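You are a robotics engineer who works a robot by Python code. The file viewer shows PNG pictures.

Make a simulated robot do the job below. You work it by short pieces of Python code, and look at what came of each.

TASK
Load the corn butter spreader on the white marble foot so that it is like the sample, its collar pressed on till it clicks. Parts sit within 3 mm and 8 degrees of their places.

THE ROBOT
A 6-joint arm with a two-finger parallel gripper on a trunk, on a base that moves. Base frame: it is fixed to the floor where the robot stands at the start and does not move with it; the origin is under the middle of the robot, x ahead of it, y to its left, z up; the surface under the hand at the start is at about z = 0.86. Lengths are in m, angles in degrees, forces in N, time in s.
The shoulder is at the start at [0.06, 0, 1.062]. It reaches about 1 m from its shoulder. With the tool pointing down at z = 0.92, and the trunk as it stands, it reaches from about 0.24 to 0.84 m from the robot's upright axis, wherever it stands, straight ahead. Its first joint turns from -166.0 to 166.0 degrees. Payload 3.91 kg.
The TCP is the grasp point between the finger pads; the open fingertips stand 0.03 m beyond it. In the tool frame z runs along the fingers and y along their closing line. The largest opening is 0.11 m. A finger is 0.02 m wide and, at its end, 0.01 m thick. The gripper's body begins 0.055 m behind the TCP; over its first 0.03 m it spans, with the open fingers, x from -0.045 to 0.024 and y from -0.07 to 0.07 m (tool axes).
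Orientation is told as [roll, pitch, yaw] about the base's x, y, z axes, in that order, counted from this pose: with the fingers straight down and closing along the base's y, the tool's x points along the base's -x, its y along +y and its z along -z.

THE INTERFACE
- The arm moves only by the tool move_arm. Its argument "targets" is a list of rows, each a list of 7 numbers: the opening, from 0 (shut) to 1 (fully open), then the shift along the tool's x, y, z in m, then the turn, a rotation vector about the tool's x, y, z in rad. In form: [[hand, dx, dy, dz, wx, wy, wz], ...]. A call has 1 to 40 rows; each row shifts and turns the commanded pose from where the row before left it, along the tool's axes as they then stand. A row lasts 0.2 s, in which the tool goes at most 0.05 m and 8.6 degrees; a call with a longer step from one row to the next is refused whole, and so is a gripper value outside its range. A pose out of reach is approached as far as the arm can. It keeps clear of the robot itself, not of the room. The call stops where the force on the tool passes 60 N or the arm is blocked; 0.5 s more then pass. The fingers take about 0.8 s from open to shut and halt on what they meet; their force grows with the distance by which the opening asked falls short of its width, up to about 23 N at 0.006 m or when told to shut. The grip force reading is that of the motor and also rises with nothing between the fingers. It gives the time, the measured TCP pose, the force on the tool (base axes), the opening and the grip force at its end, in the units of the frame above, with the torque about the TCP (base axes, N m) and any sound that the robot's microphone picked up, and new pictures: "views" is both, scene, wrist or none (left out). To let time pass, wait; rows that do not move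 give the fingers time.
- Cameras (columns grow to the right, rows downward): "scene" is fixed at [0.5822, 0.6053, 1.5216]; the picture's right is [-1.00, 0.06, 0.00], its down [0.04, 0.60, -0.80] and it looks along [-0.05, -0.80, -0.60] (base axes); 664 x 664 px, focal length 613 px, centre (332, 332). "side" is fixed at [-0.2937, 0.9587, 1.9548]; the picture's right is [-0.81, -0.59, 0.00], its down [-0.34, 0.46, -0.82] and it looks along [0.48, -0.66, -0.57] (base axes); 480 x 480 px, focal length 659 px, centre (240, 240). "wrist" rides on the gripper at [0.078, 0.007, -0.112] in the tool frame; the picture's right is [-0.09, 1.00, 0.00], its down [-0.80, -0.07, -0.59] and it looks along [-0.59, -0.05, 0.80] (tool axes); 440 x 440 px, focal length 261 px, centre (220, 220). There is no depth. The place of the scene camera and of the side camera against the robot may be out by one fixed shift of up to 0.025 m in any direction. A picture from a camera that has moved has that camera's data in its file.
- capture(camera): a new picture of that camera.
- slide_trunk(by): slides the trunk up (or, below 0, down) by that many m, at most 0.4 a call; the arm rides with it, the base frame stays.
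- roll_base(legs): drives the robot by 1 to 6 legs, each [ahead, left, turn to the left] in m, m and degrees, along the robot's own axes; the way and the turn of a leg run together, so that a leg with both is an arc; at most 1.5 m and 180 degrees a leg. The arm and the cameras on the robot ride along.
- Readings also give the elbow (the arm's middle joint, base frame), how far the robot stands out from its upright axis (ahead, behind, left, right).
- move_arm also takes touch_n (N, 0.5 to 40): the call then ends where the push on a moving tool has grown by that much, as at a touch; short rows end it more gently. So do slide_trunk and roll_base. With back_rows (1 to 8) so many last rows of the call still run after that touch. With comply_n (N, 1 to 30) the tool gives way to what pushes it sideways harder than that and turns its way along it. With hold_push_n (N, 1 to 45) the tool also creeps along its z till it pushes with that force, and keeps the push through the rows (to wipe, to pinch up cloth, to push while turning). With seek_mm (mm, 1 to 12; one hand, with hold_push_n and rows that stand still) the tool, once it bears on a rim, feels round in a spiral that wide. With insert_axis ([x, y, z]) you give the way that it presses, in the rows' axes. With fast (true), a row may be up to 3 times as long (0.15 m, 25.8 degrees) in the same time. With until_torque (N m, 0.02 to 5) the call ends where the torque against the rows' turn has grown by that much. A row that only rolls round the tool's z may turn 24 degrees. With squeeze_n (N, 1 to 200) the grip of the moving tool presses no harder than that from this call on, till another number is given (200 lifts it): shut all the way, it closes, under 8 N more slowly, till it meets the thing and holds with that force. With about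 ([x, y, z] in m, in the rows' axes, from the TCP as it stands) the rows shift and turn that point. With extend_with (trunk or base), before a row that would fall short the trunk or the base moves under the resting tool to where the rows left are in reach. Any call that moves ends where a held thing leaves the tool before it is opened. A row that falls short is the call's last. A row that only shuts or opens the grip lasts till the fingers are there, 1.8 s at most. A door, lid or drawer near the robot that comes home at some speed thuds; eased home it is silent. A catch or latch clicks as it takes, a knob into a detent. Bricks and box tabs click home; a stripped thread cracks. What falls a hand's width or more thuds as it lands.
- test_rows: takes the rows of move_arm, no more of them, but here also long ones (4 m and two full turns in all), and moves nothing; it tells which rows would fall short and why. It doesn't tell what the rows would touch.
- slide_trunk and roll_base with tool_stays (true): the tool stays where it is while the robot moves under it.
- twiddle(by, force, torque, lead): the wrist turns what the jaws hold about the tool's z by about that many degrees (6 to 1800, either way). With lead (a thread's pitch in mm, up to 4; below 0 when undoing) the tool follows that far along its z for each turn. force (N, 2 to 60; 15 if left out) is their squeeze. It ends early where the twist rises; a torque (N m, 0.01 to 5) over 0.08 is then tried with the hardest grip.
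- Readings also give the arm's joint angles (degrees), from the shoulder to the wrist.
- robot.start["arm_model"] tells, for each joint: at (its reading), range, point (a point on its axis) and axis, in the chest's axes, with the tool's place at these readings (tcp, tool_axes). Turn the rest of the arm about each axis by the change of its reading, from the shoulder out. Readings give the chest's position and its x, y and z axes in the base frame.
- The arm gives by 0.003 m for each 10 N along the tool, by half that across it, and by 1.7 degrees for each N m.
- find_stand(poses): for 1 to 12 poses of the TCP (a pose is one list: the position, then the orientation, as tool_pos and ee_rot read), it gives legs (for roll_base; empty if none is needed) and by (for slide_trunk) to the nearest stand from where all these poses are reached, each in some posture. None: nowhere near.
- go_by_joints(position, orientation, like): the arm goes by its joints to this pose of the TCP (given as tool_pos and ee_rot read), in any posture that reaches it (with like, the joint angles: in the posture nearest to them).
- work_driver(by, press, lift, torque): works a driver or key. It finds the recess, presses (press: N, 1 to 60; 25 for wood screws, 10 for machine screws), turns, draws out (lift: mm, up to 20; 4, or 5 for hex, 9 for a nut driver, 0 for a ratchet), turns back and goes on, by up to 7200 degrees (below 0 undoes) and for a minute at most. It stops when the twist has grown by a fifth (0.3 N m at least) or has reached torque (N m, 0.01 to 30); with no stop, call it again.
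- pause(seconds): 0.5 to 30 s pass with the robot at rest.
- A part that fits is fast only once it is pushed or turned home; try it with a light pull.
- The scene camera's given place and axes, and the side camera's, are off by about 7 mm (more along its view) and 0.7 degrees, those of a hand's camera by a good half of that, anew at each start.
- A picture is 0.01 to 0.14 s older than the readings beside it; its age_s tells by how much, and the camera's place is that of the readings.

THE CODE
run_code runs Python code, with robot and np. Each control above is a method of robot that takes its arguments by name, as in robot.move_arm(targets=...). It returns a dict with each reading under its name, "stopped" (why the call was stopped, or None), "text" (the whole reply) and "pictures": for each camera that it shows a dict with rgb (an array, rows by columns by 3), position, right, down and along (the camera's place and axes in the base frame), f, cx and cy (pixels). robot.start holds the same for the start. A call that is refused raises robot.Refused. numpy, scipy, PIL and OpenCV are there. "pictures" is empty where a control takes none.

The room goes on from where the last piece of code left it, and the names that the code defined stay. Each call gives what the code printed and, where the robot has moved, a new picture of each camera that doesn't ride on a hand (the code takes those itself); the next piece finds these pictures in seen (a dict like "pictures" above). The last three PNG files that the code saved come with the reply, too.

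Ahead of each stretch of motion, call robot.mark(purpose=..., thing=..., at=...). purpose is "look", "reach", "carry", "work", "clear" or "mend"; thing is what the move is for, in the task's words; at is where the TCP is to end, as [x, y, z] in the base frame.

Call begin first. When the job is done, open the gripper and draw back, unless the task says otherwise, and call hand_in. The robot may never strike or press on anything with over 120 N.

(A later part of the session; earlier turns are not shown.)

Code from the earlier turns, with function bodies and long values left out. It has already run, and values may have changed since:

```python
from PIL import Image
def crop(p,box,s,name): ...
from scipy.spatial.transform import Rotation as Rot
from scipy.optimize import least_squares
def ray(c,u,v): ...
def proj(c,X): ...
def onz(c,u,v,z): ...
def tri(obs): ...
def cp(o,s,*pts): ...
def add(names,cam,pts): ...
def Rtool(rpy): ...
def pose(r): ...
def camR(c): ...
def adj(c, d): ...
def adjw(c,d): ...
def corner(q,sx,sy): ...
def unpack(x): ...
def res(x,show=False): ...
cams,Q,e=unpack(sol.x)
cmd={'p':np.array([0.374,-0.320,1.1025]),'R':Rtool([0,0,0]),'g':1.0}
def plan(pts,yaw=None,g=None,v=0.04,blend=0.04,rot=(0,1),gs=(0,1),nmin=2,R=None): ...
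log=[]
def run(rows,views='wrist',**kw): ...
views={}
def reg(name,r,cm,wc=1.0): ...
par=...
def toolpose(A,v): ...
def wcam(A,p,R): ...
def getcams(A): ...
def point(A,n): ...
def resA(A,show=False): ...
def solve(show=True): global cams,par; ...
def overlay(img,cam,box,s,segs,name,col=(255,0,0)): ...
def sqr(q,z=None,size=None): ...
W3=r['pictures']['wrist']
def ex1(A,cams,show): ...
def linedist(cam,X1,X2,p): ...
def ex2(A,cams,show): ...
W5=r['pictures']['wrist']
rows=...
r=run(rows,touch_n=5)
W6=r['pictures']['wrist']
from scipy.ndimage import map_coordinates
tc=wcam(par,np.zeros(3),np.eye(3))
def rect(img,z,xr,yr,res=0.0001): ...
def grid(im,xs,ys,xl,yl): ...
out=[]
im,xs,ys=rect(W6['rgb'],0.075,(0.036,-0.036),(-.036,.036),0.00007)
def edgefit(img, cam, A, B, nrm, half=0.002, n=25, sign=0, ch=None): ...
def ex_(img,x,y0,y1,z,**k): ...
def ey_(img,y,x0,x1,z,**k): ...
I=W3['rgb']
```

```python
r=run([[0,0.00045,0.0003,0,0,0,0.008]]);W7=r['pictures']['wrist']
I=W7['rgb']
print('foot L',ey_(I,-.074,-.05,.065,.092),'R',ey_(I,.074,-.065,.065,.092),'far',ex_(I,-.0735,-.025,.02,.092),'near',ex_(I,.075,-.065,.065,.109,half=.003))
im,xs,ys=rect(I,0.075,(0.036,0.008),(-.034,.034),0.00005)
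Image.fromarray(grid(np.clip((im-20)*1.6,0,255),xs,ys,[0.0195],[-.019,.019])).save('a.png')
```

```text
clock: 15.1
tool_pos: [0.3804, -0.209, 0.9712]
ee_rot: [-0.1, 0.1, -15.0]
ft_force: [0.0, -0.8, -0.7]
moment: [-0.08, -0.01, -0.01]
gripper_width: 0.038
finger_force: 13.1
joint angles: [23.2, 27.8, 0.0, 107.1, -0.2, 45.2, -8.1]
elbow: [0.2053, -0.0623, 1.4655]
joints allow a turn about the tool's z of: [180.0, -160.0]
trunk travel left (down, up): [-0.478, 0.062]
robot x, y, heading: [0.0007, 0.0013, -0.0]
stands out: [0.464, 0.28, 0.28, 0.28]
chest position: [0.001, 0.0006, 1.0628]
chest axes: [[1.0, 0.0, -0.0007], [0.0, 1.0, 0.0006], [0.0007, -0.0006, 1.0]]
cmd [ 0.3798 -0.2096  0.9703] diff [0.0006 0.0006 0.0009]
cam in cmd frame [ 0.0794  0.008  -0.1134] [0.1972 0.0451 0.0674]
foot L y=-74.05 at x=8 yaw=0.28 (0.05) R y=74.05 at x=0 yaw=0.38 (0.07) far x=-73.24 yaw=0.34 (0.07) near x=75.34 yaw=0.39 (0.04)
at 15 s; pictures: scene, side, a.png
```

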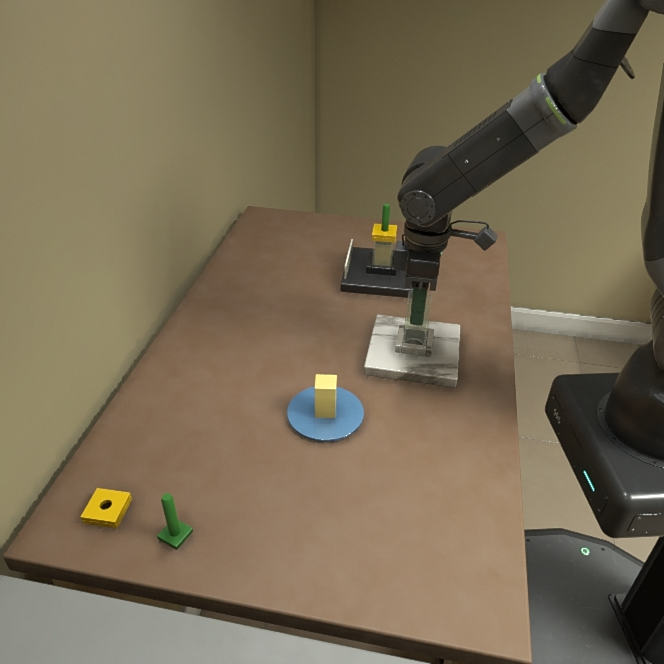

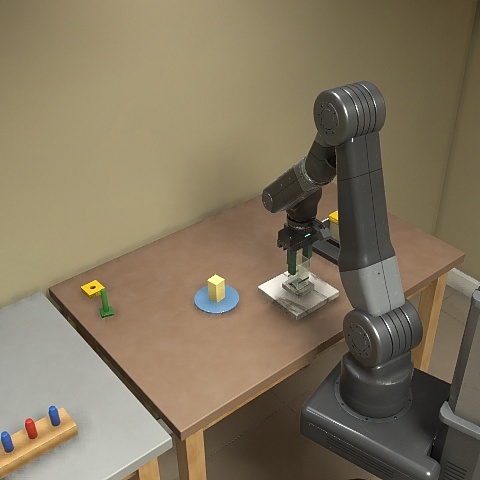

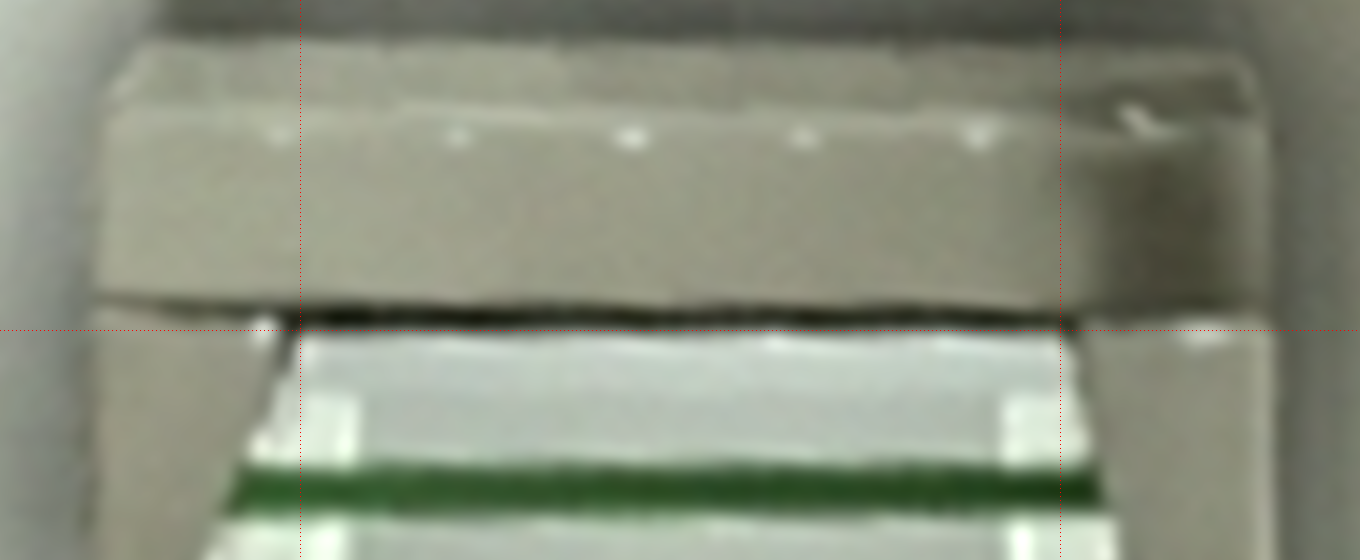

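```python
reg('W7',*log[-1])
r=run([[0,0,0,0,0,0,0]]*3,hold_push_n=9,seek_mm=2,squeeze_n=22);W8=r['pictures']['wrist'];print(r['stopped'])
crop(W8,(140,85,310,265),6,'a.png')
```

```text
clock: 33.2
tool_pos: [0.3798, -0.2089, 0.9553]
ee_rot: [0.1, 0.0, -14.5]
ft_force: [3.8, 2.6, 6.6]
mean force: [-0.1, -2.16, 6.97]
moment: [0.11, -0.05, -0.17]
gripper_width: 0.0375
finger_force: 22.1
joint angles: [23.5, 29.8, 0.0, 107.9, 0.2, 42.3, -9.0]
elbow: [0.2136, -0.0664, 1.4605]
joints allow a turn about the tool's z of: [180.0, -160.0]
the tool went since the first touch: [-0.0003, -0.0003, 0.0]
trunk travel left (down, up): [-0.478, 0.062]
robot x, y, heading: [0.0007, 0.0014, -0.0]
stands out: [0.463, 0.28, 0.28, 0.28]
chest position: [0.001, 0.0011, 1.0628]
chest axes: [[1.0, 0.0003, -0.0007], [-0.0003, 1.0, 0.0003], [0.0007, -0.0003, 1.0]]
cmd [ 0.3798 -0.2096  0.9703] diff [-0.      0.0007 -0.015 ]
cam in cmd frame [ 0.08    0.0067 -0.0966] [-0.1188 -0.0056 -0.3981]
None
at 33 s; pictures: scene, side, a.png
```

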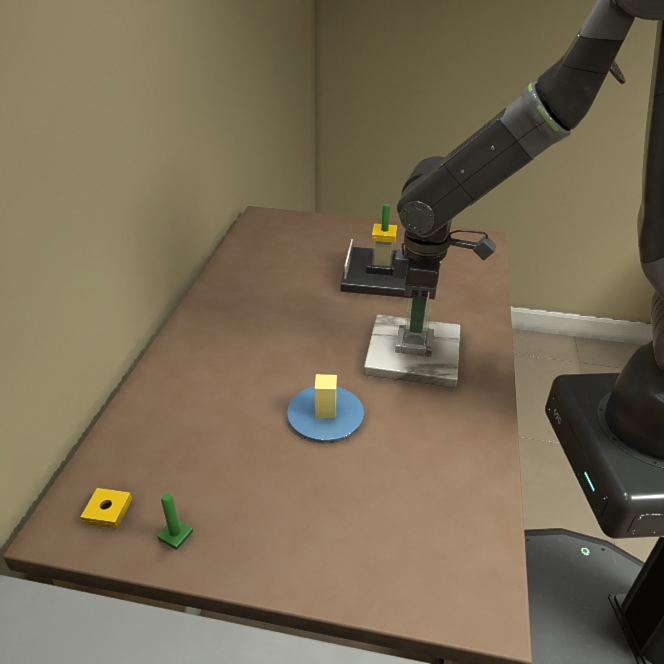

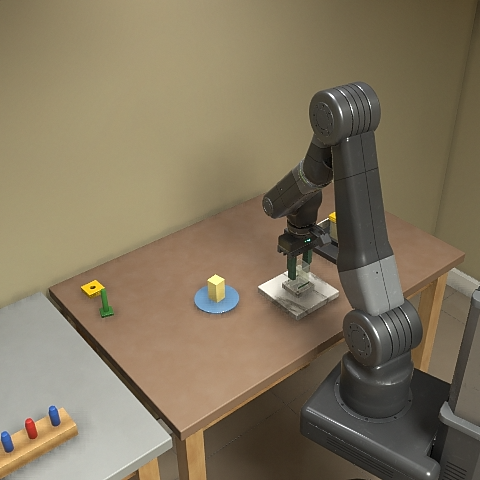

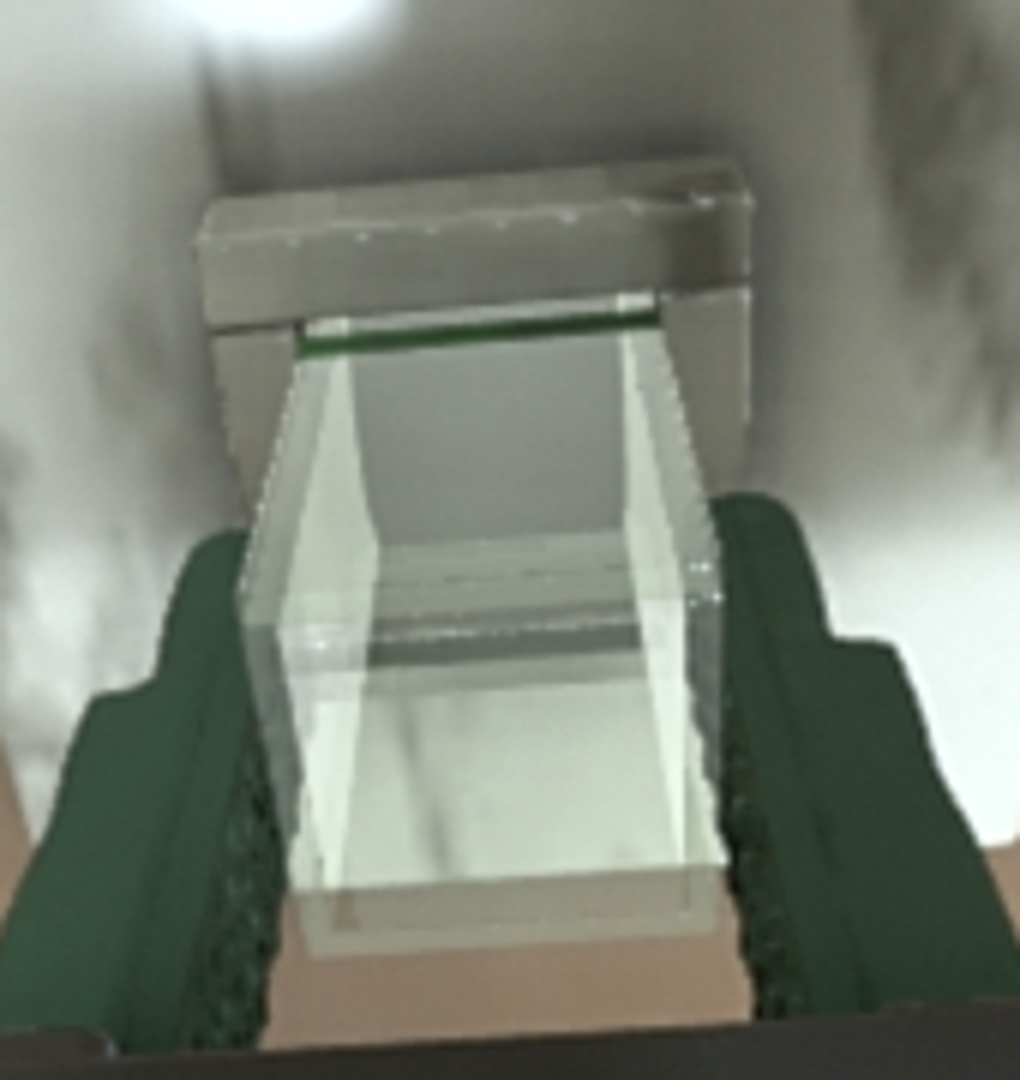

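```python
cmd['p']=np.array([0.3793,-0.2093,0.953])
robot.mark(purpose='clear',thing='clear sleeve',at=[0.3793,-0.2093,1.0])
r=run([[0.55,0,0,0,0,0,0]]);W9=r['pictures']['wrist']
B=par['b'].copy()
robot.mark(purpose='reach',thing='butter',at=[float(B[0]),float(B[1]),0.945])
p=cmd['p']
rows=plan([[p[0],p[1],1.03],[B[0],B[1],1.01],[B[0],B[1],0.972]],yaw=-5.6,blend=0.04,rot=(.25,.85))
r=run(rows);W10=r['pictures']['wrist'];reg('W10',*log[-1],wc=0)
c=wcam(par,views['W10']['p'],views['W10']['R'])
overlay(W10['rgb'],c,(170,105,280,215),9,sqr(par['b'])+sqr(par['b'],par['zB'][0]),'a.png')
overlay(seen['scene']['rgb'],cams['S'],(355,275,470,395),9,sqr(par['f'])+sqr(par['f'],0.955,0.038),'b.png')
crop(W9,(140,85,310,265),6,'c.png')
```

```text
clock: 34.4
tool_pos: [0.3787, -0.2094, 0.9549]
ee_rot: [0.2, 0.1, -14.6]
ft_force: [-0.4, 0.5, -0.6]
mean force: [0.41, -0.44, -0.02]
moment: [0.0, -0.03, -0.01]
gripper_width: 0.0606
finger_force: 0.1
joint angles: [23.6, 29.8, 0.0, 107.8, 0.3, 42.3, -9.1]
elbow: [0.2153, -0.0666, 1.459]
joints allow a turn about the tool's z of: [180.0, -160.0]
trunk travel left (down, up): [-0.477, 0.063]
robot x, y, heading: [0.0007, 0.0013, -0.0]
stands out: [0.463, 0.28, 0.28, 0.28]
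chest position: [0.001, 0.0006, 1.0628]
chest axes: [[1.0, 0.0, -0.0007], [0.0, 1.0, 0.0006], [0.0007, -0.0006, 1.0]]
cmd [ 0.3793 -0.2093  0.953 ] diff [-0.0006 -0.0001  0.0019]
cam in cmd frame [ 0.0785  0.0052 -0.1138] [-0.2514 -0.1966 -0.304 ]
clock: 37.5
tool_pos: [0.5364, -0.07, 0.9712]
ee_rot: [-0.1, 0.2, -5.6]
ft_force: [-0.3, 0.1, -0.3]
moment: [0.0, 0.0, -0.03]
gripper_width: 0.0606
finger_force: 0.0
joint angles: [0.5, 37.2, 0.0, 90.0, -0.3, 52.9, 5.3]
elbow: [0.2808, -0.0027, 1.437]
joints allow a turn about the tool's z of: [160.0, -170.0]
trunk travel left (down, up): [-0.477, 0.063]
robot x, y, heading: [0.0007, 0.0013, -0.0]
stands out: [0.584, 0.28, 0.28, 0.28]
chest position: [0.0016, -0.0007, 1.0628]
chest axes: [[1.0, 0.0, -0.0012], [0.0, 1.0, 0.0001], [0.0012, -0.0001, 1.0]]
cmd [ 0.5379 -0.0698  0.972 ] diff [-0.0015 -0.0002 -0.0008]
cam in cmd frame [ 0.0792  0.0066 -0.1126] [0.2193 0.1399 0.0991]
at 38 s; pictures: scene, side, a.png, b.png, c.png
```

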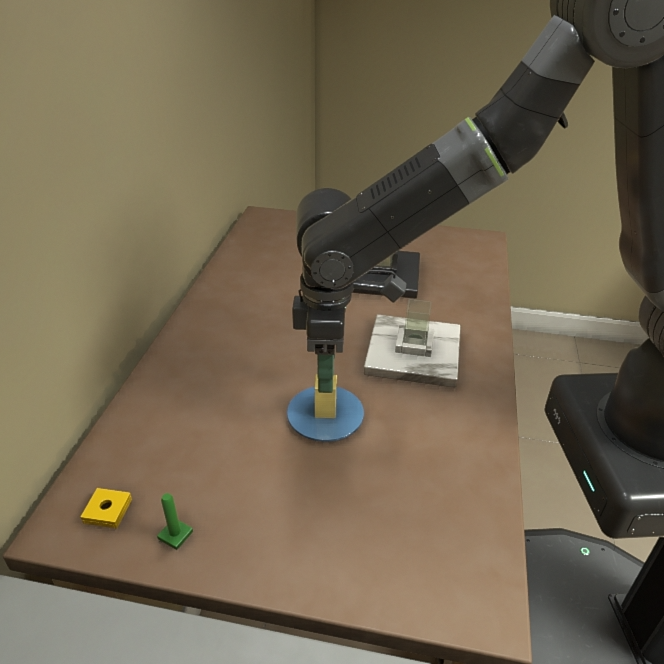

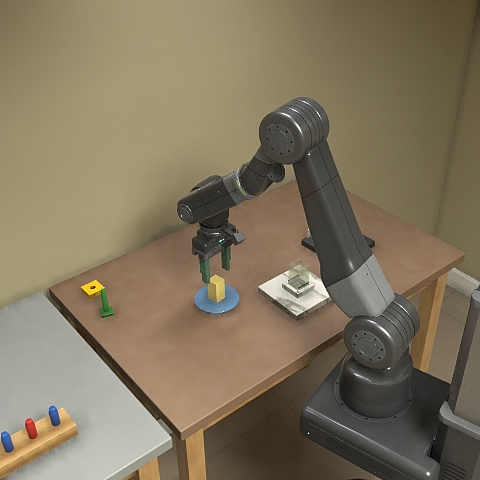

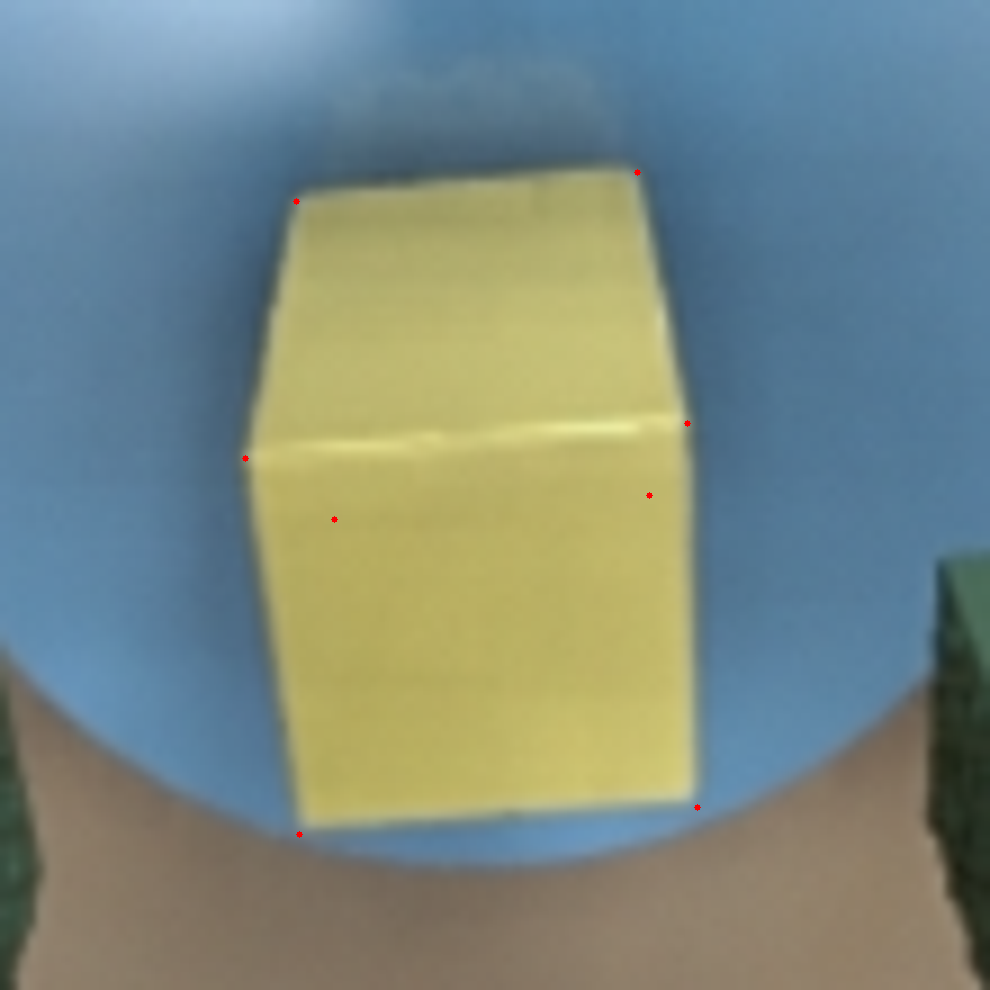

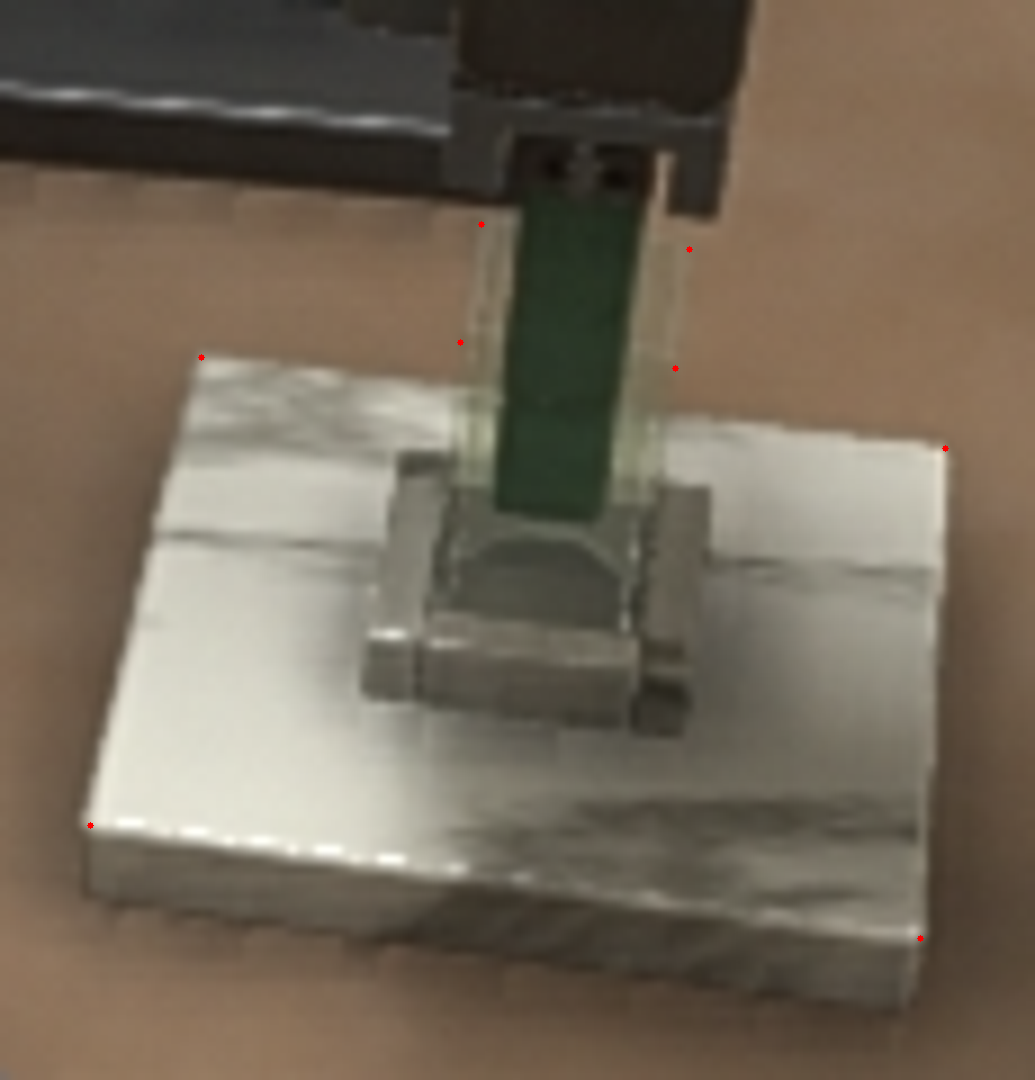

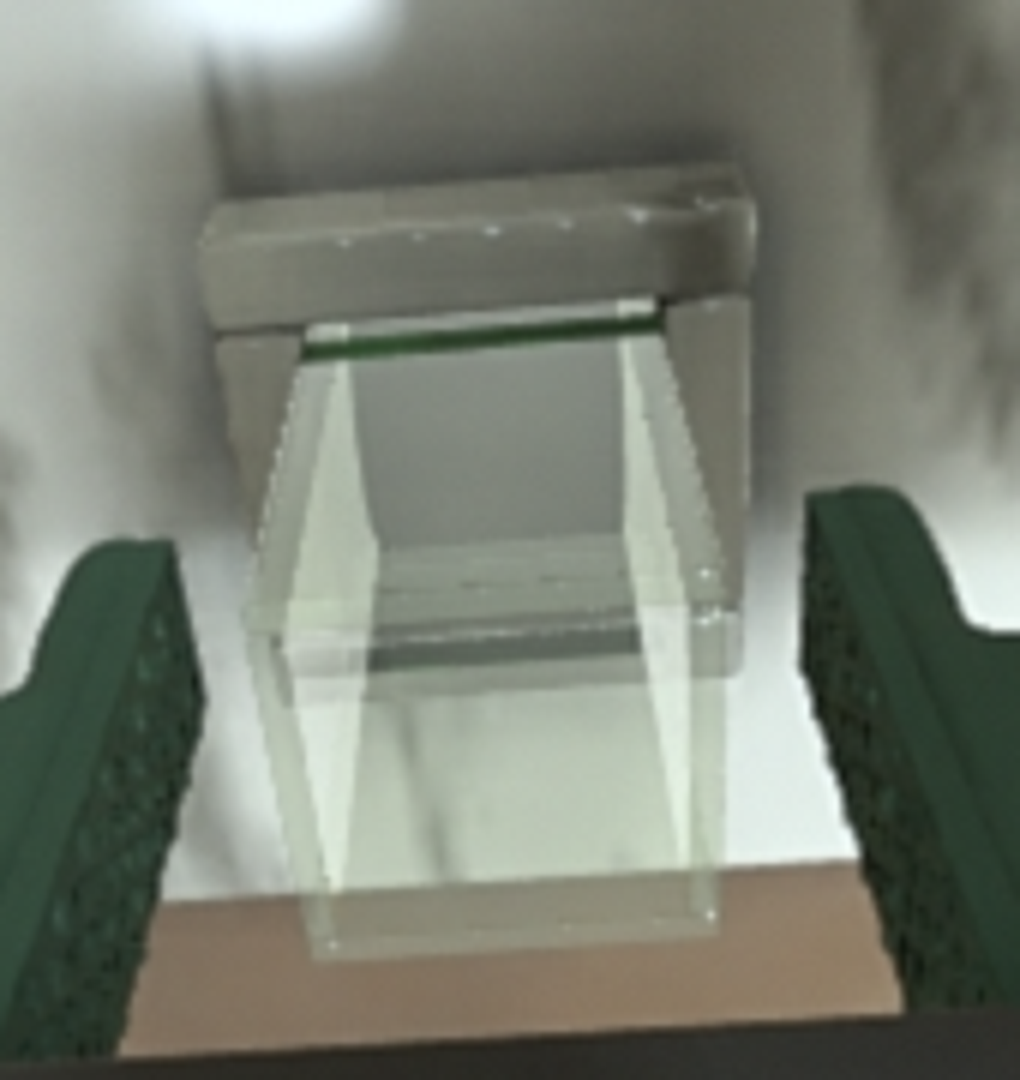

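```python
S10=seen['scene'];D10=seen['side']
cmd['p']=cmd['p']+np.array([-0.0007,-0.0003,-0.0003])
add(['b--','b-+','b++','b+-','B--','B-+'],'W10',cp((170,105),9,(246,450),(689,413),(698,799),(300,829),(297,193),(638,164)))
solve(False)
tp,tR=toolpose(par,'W10');d=tR.T@(par['b'][:3]-tp);print('butter in tool',d,'yaw',np.degrees(par['b'][3]-np.arctan2(-tR[1,0],-tR[0,0])))
assert abs(d[0])<.003 and abs(d[1])<.003 and .04<d[2]<.05
tgt=cmd['p']+cmd['R']@np.array([d[0],d[1],d[2]-0.018])
rows=plan([tgt],g=0.4,v=0.012,gs=(.2,1))+[[0,0,0,0,0,0,0],[0,0,0,0,0,0,0]]
r=run(rows,squeeze_n=7);W11=r['pictures']['wrist'];reg('W11',*log[-1])
crop(W11,(160,110,290,240),8,'a.png')
```

```text
cost 88.06276974453044
S [-0.0053 -0.011   0.0027 -0.0045  0.0071 -0.0076] 
D [-0.0014 -0.0126  0.0024  0.0053 -0.005   0.0133] 
M [-0.0012 -0.0019  0.0012  0.0012 -0.0005 -0.0056] 
sh [-0.0031 -0.011   0.0024] 
rod [1.015] 
prod [0.9354] 
zB [0.8683] 
zT [0.8609] 
tip [0.0094 0.0007 0.0295] 
f [ 0.3791 -0.2093  0.8783 -0.2576  0.1477] -14.76
k [ 0.4023 -0.461   0.9634 -0.1987  0.046 ] -11.38
s [ 0.5578  0.0733  0.9372 -0.5477  0.0378] -31.38
b [ 0.5378 -0.0698  0.9272 -0.0967  0.0307] -5.54
c [ 0.8268  0.0894  0.8733 -0.2136  0.046 ] -12.24
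p [ 0.7349  0.1305  0.8668 -0.5853  0.0308] -33.54
g [ 0.4016 -0.4614  0.8783 -0.2095  0.1475] -12.0
r [ 0.3791 -0.2093  0.8951 -0.2576  0.0589] -14.76
i [ 0.3792 -0.2094  0.8951 -0.2576  0.0391] -14.76
t [ 0.6354  0.0214  0.9372 -0.511   0.0378] -29.28
vW [ 0.      0.0002  0.0005 -0.0011 -0.0003  0.0002] 
vW1 [ 0.      0.0004  0.0001  0.      0.0008 -0.0013] 
vW2 [-0.0003 -0.     -0.0004  0.0003  0.0001  0.0012] 
u [ 0.6356  0.0218  0.9372 -0.5116  0.0378] -29.31
zU [0.8609] 
vW3 [ 0.0001 -0.0001 -0.0001  0.0002 -0.0007 -0.    ] 
vW4 [-0.0002 -0.0003 -0.0001  0.0004  0.0007 -0.0001] 
vW5 [-0.  0. -0.  0. -0.  0.] 
vW6 [-0. -0. -0. -0. -0.  0.] 
vW7 [ 0. -0.  0. -0.  0. -0.] 
vW10 [ 0.0004 -0.0002  0.0001  0.     -0.0003  0.0001] 
butter in tool [-0.0011  0.0009  0.0446] yaw 0.11880919262679973
clock: 40.4
tool_pos: [0.5373, -0.069, 0.9437]
ee_rot: [-0.1, 0.1, -5.6]
ft_force: [0.2, 0.7, 2.1]
mean force: [-0.21, 0.01, 1.66]
moment: [-0.02, 0.0, 0.0]
gripper_width: 0.0307
finger_force: 6.3
joint angles: [0.5, 40.0, 0.0, 90.9, -0.3, 49.1, 5.4]
elbow: [0.2955, -0.0016, 1.4257]
joints allow a turn about the tool's z of: [160.0, -170.0]
trunk travel left (down, up): [-0.477, 0.063]
robot x, y, heading: [0.0007, 0.0013, -0.0]
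stands out: [0.585, 0.28, 0.28, 0.28]
chest position: [0.0015, -0.0006, 1.0629]
chest axes: [[1.0, 0.0, -0.0011], [0.0, 1.0, 0.0], [0.0011, 0.0, 1.0]]
cmd [ 0.5384 -0.0693  0.9451] diff [-0.0011  0.0003 -0.0014]
cam in cmd frame [ 0.0794  0.0075 -0.1115] [0.2873 0.0642 0.0396]
at 40 s; pictures: scene, side, a.png
```

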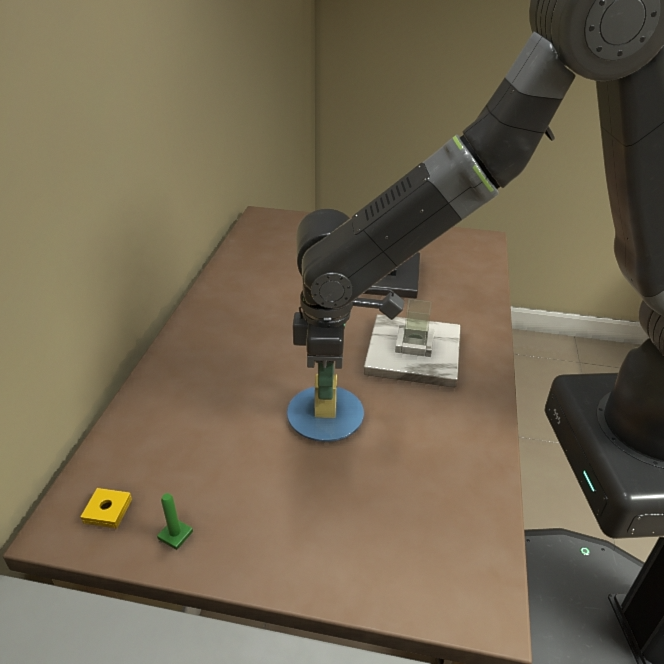

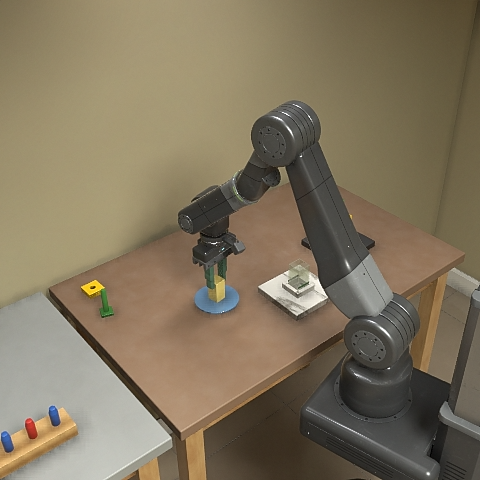

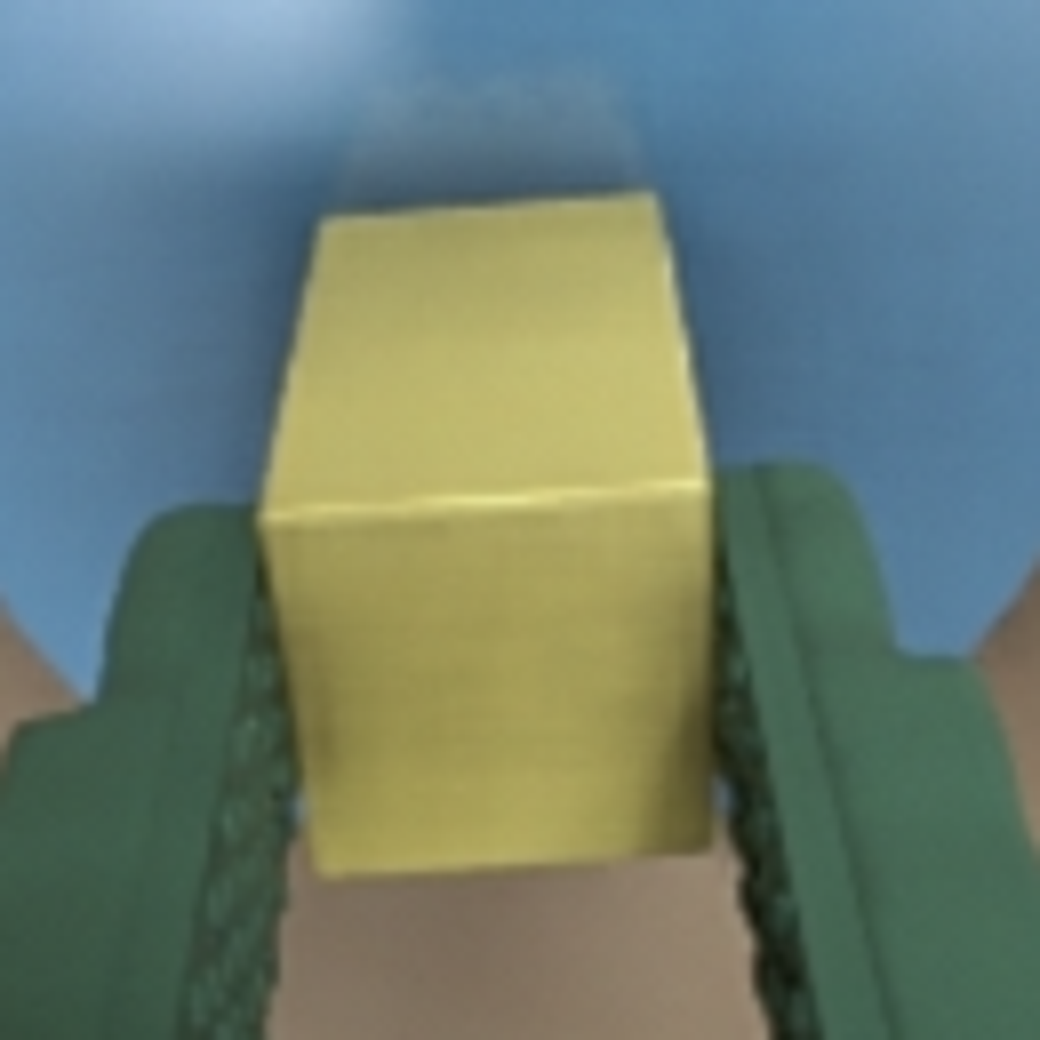

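```python
cmd['p']=cmd['p']+np.array([-0.0007,0,-0.0007])
def fitbox(pts,size,h,z0):
    # pts: {(sx,sy,level):pixel} in tool frame; level 0 top, 1 bottom
    def X(x,k):
        R=Rot.from_rotvec(x[3:6]).as_matrix();return x[:3]+R@np.array([k[0]*size/2,k[1]*size/2,k[2]*h])
    f=lambda x:np.r_[np.concatenate([proj(tc,X(x,k))-p for k,p in pts.items()])/.3,x[3:5]/.02]
    s=least_squares(f,[0,0,z0,0,0,0],x_scale=.01)
    print('top',s.x[:3],'bottom',X(s.x,(0,0,1)),'rot',np.degrees(s.x[3:]),'res',np.abs(s.fun).max()*.3);return s.x
fitbox(dict(zip([(1,-1,0),(1,1,0),(-1,1,0),(-1,-1,0),(1,-1,1),(1,1,1)],cp((160,110),8,(258,518),(713,481),(715,852),(317,881),(321,217),(657,190)))),.0307,.0589,.017)
robot.mark(purpose='carry',thing='butter into the sleeve',at=[0.38,-0.2096,0.988])
p=cmd['p']
rows=plan([[p[0],p[1],1.07],[0.380,-0.2096,1.07],[0.380,-0.2096,1.037]],yaw=-14.9,blend=0.05,rot=(.2,.85),v=0.035)
r=run(rows);W12=r['pictures']['wrist'];reg('W12',*log[-1])
crop(W12,(160,110,290,240),8,'a.png');crop(W12,(0,0,440,300),3,'b.png')
```

```text
top [-0.0011  0.0001  0.0178] bottom [-0.0008  0.0004  0.0767] rot [-0.2965  0.3568 -0.0692] res 0.4466461567328679
clock: 44.4
tool_pos: [0.3797, -0.2088, 1.0376]
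ee_rot: [0.0, 0.0, -14.9]
ft_force: [-0.5, -0.2, -0.9]
moment: [-0.01, 0.02, -0.01]
gripper_width: 0.0306
finger_force: 6.3
joint angles: [23.3, 20.5, 0.0, 102.9, 0.1, 56.6, -8.5]
elbow: [0.153, -0.0401, 1.4844]
joints allow a turn about the tool's z of: [180.0, -160.0]
trunk travel left (down, up): [-0.477, 0.063]
robot x, y, heading: [0.0007, 0.0013, -0.0]
stands out: [0.462, 0.28, 0.28, 0.28]
chest position: [0.001, -0.0001, 1.0631]
chest axes: [[1.0, 0.0, -0.0006], [0.0, 1.0, 0.0006], [0.0006, -0.0006, 1.0]]
cmd [ 0.38   -0.2096  1.037 ] diff [-0.0003  0.0008  0.0006]
cam in cmd frame [ 0.0788  0.0073 -0.1123] [-0.0994 -0.0356  0.0359]
at 44 s; pictures: scene, side, a.png, b.png
```

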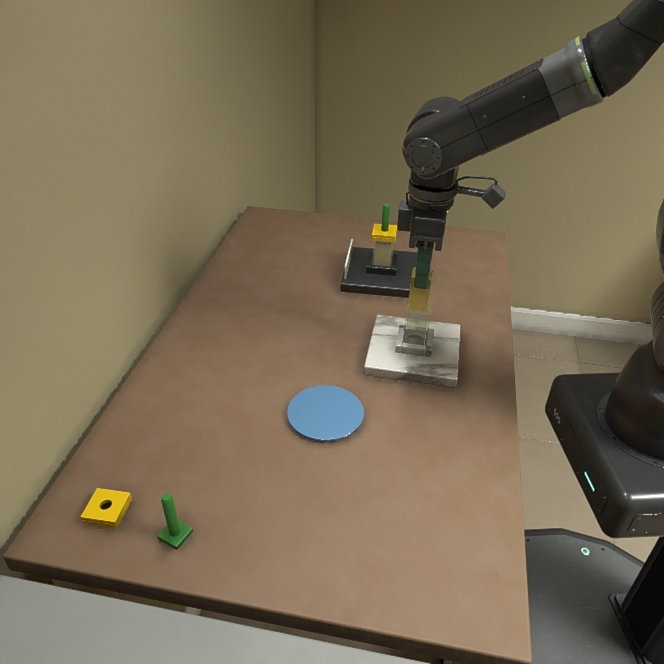

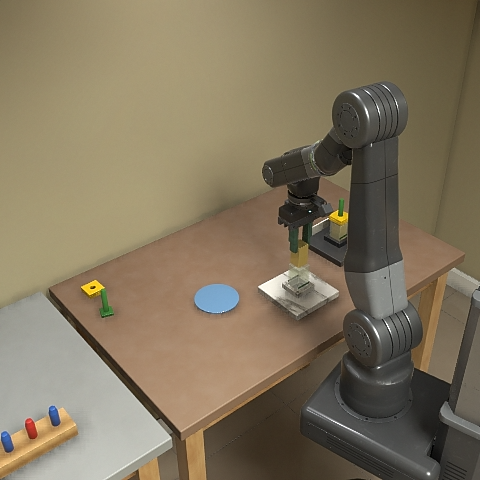

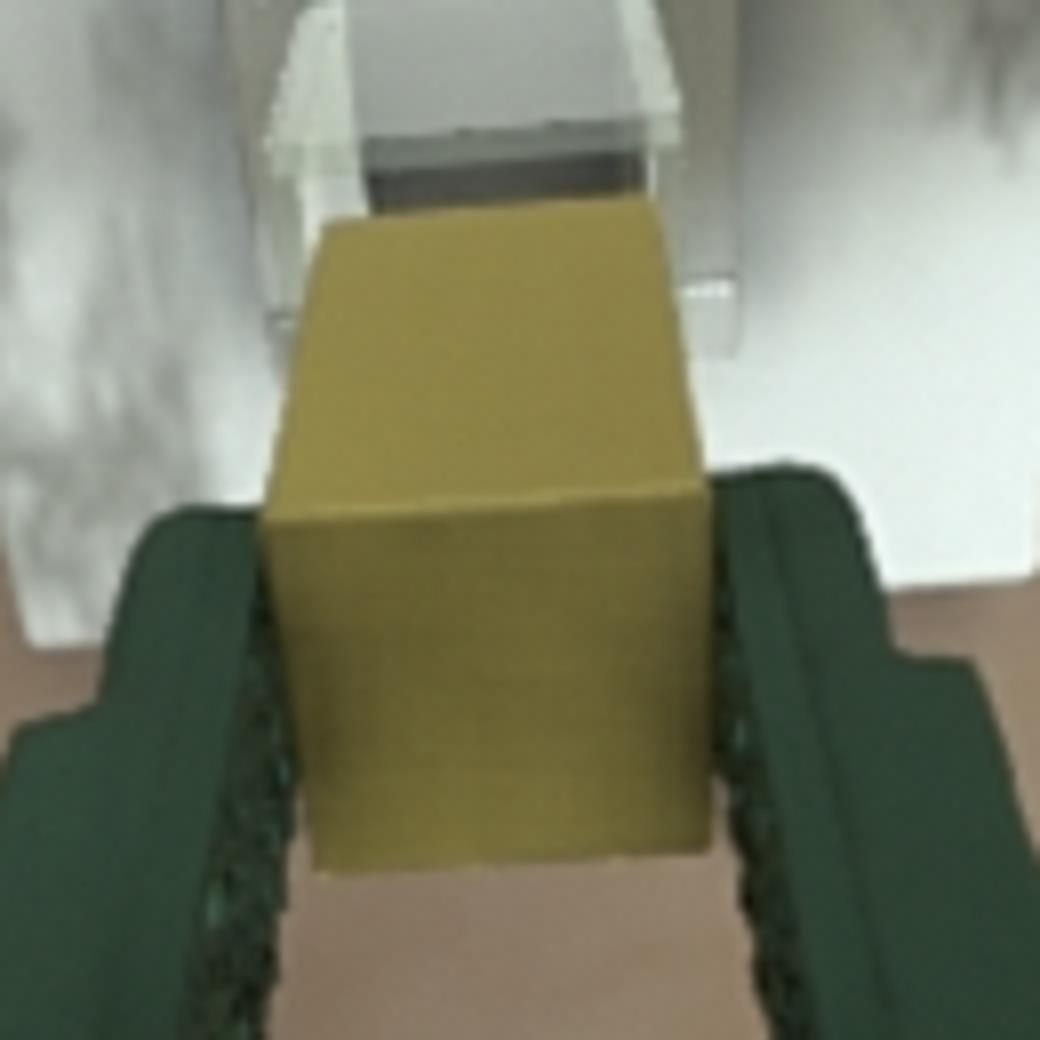

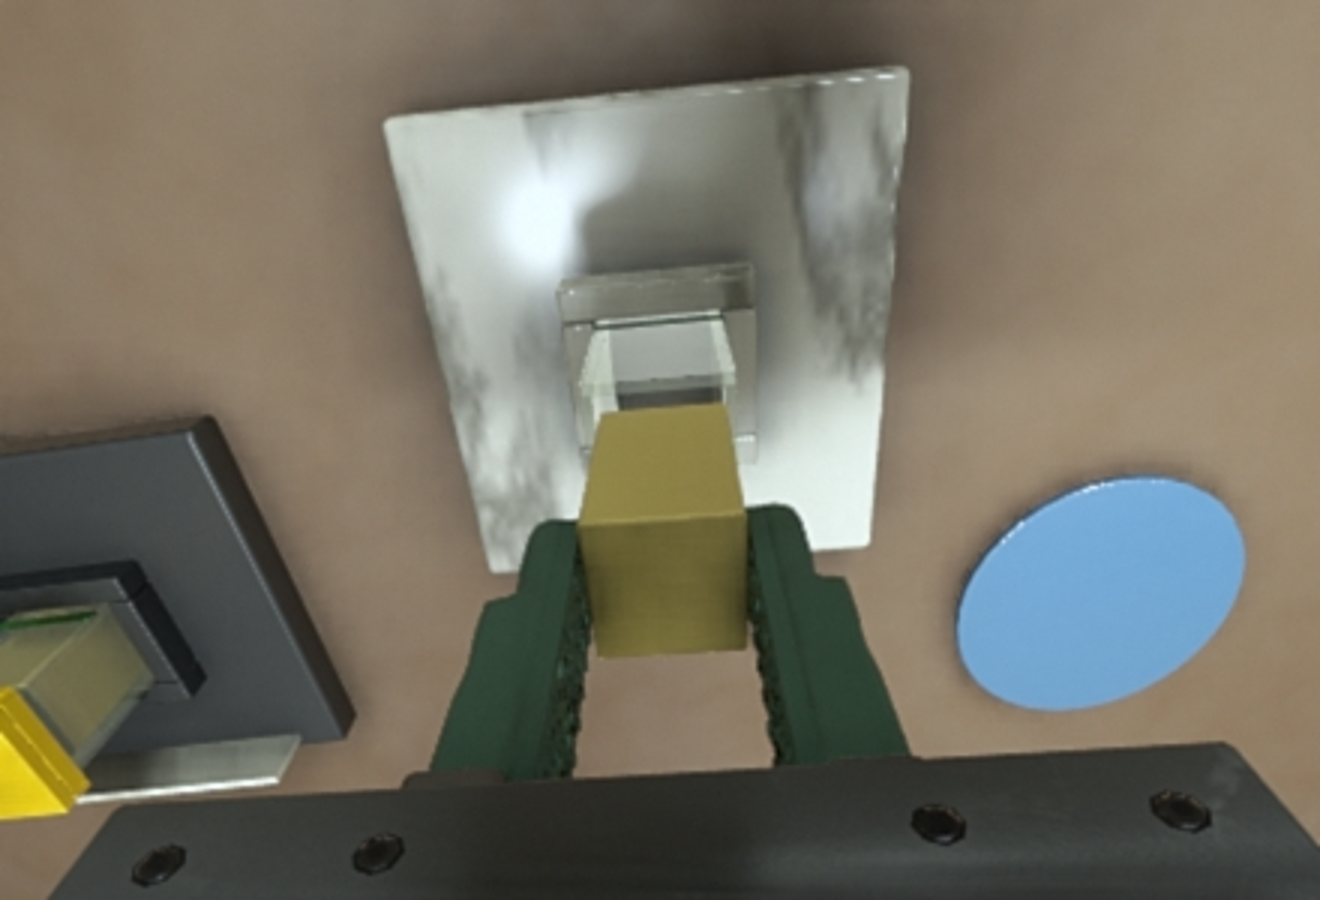

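```python
I=W12['rgb'];zs=0.0817
print('foot L',ey_(I,-.074,-.06,.065,.1585,half=.003),'R',ey_(I,.074,-.065,.065,.1585,half=.003),'far',ex_(I,-.0735,.056,.07,.1585,half=.003),ex_(I,-.0735,-.072,-.066,.1585,half=.003),'near',ex_(I,.075,-.065,.065,.175,half=.003))
print('butter near bottom',ex_(I,.0146,-.013,.013,.0767,sign=1,ch=[0,0,1],half=.0012),ex_(I,.0146,-.010,.013,.0767,sign=-1,half=.0012))
print('sleeve outer',ex_(I,.0195,-.010,.013,zs,sign=1,half=.0015),'inner',ex_(I,.0165,-.010,.013,zs,sign=1,half=.0012))
im,xs,ys=rect(I,zs,(0.03,-0.005),(-.028,.028),0.00005)
Image.fromarray(grid(np.clip((im-60)*1.5,0,255),xs,ys,[0.019,.0165],[-.019,-.0165,.0165,.019])).save('a.png')
crop(seen['scene'],(390,260,450,340),13,'b.png')
```

```text
foot L y=-74.76 at x=3 yaw=-0.04 (0.16) R y=73.17 at x=0 yaw=0.06 (0.19) far x=-73.11 yaw=0.02 (0.06) x=-72.97 yaw=-1.13 (0.02) near x=75.46 yaw=0.05 (0.04)
butter near bottom x=15.66 yaw=-0.93 (0.07) x=14.38 yaw=0.11 (0.08)
sleeve outer x=19.71 yaw=0.26 (0.11) inner x=16.71 yaw=-0.04 (0.05)
at 44 s; pictures: a.png, b.png
```

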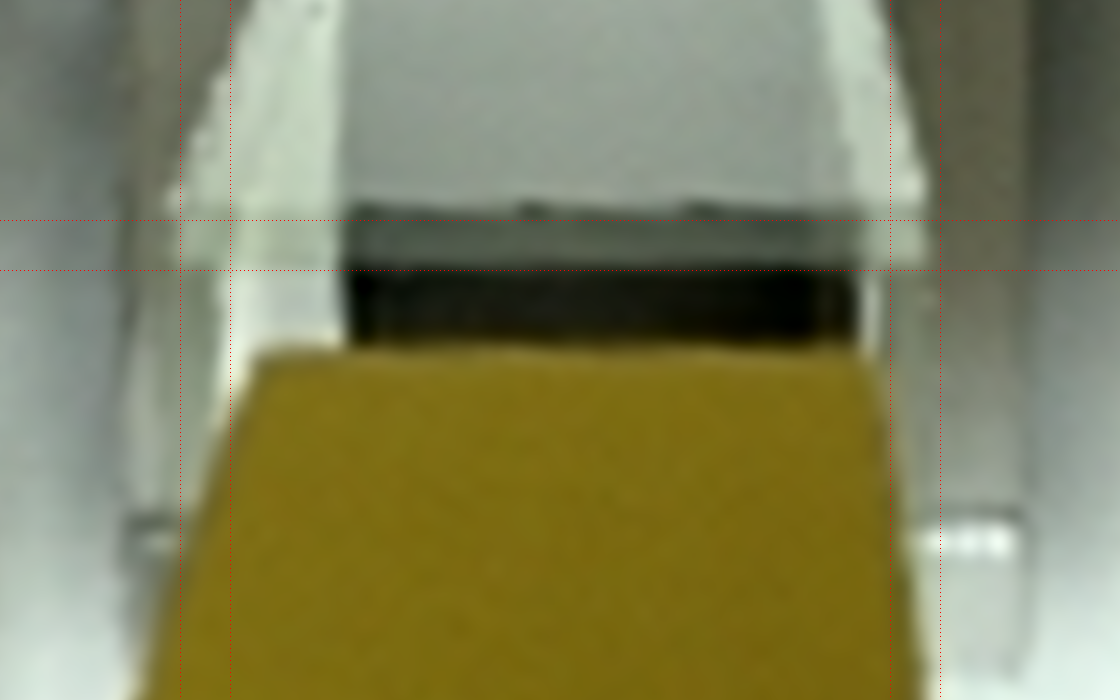

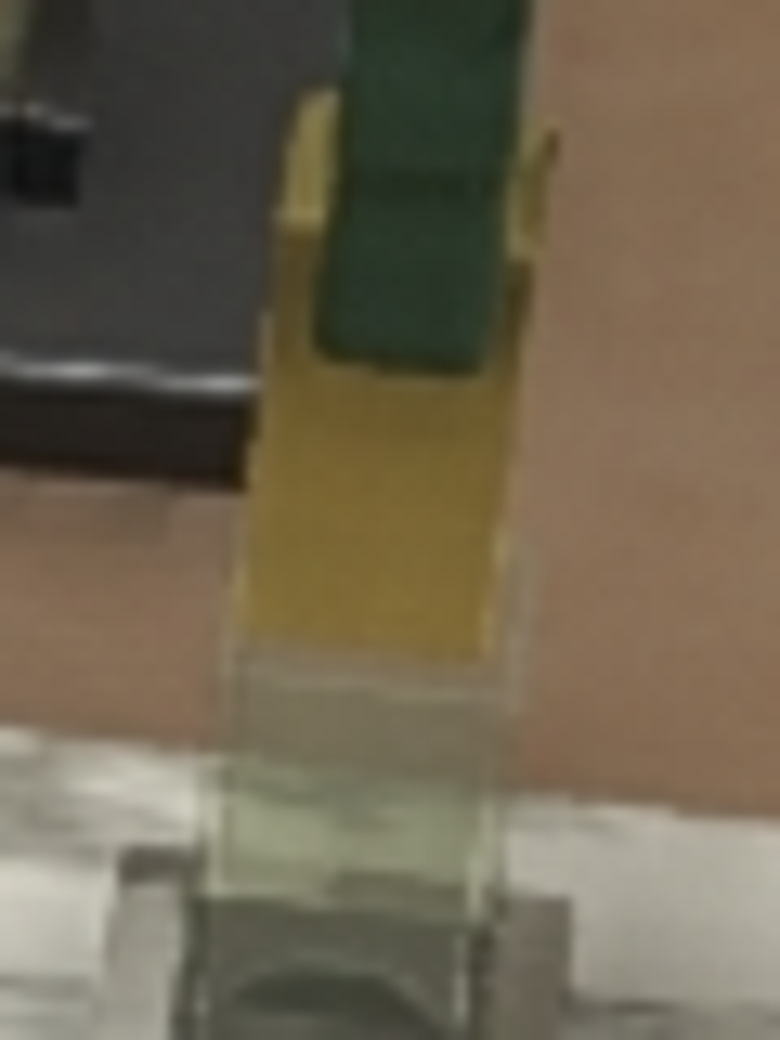

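```python
r=run([[0,0.001,-0.0005,0.0012,0,0,0],[0,0.0005,-0.0003,0.0018,0,0,0]]);W13=r['pictures']['wrist']
I=W13['rgb'];zs=0.0787
print('foot L',ey_(I,-.074,-.06,.065,.1555,half=.003),'R',ey_(I,.074,-.065,.065,.1555,half=.003),'far',ex_(I,-.0735,.056,.07,.1555,half=.003),'near',ex_(I,.075,-.065,.065,.172,half=.003))
print('butter near bottom',ex_(I,.0146,-.010,.013,.0767,sign=-1,half=.0012))
print('sleeve outer',ex_(I,.0182,-.010,.013,zs,sign=1,half=.0015),'inner',ex_(I,.0152,-.010,.013,zs,sign=1,half=.0012))
im,xs,ys=rect(I,zs,(0.03,-0.005),(-.028,.028),0.00005)
Image.fromarray(grid(np.clip((im-60)*1.5,0,255),xs,ys,[0.018,.0155],[-.019,-.0165,.0165,.019])).save('a.png')
```

```text
clock: 45.1
tool_pos: [0.3789, -0.2102, 1.0352]
ee_rot: [0.0, 0.0, -14.9]
ft_force: [0.6, 0.1, -0.6]
moment: [0.03, 0.01, 0.0]
gripper_width: 0.0306
finger_force: 6.4
joint angles: [23.5, 20.7, 0.0, 103.3, 0.1, 56.1, -8.7]
elbow: [0.1559, -0.0431, 1.4822]
joints allow a turn about the tool's z of: [180.0, -160.0]
trunk travel left (down, up): [-0.477, 0.063]
robot x, y, heading: [0.0007, 0.0013, -0.0]
stands out: [0.461, 0.28, 0.28, 0.28]
chest position: [0.001, -0.0001, 1.0631]
chest axes: [[1.0, 0.0, -0.0006], [0.0, 1.0, 0.0006], [0.0006, -0.0006, 1.0]]
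cmd [ 0.3783 -0.21    1.034 ] diff [ 0.0006 -0.0002  0.0012]
cam in cmd frame [ 0.0775  0.0071 -0.1119] [-0.0196  0.0513  0.059 ]
foot L y=-74.01 at x=3 yaw=-0.05 (0.16) R y=73.78 at x=0 yaw=-0.00 (0.11) far x=-74.27 yaw=1.04 (0.03) near x=74.12 yaw=0.04 (0.06)
butter near bottom x=14.36 yaw=0.21 (0.05)
sleeve outer x=18.45 yaw=0.07 (0.10) inner x=15.47 yaw=0.13 (0.03)
at 45 s; pictures: scene, side, a.png
```

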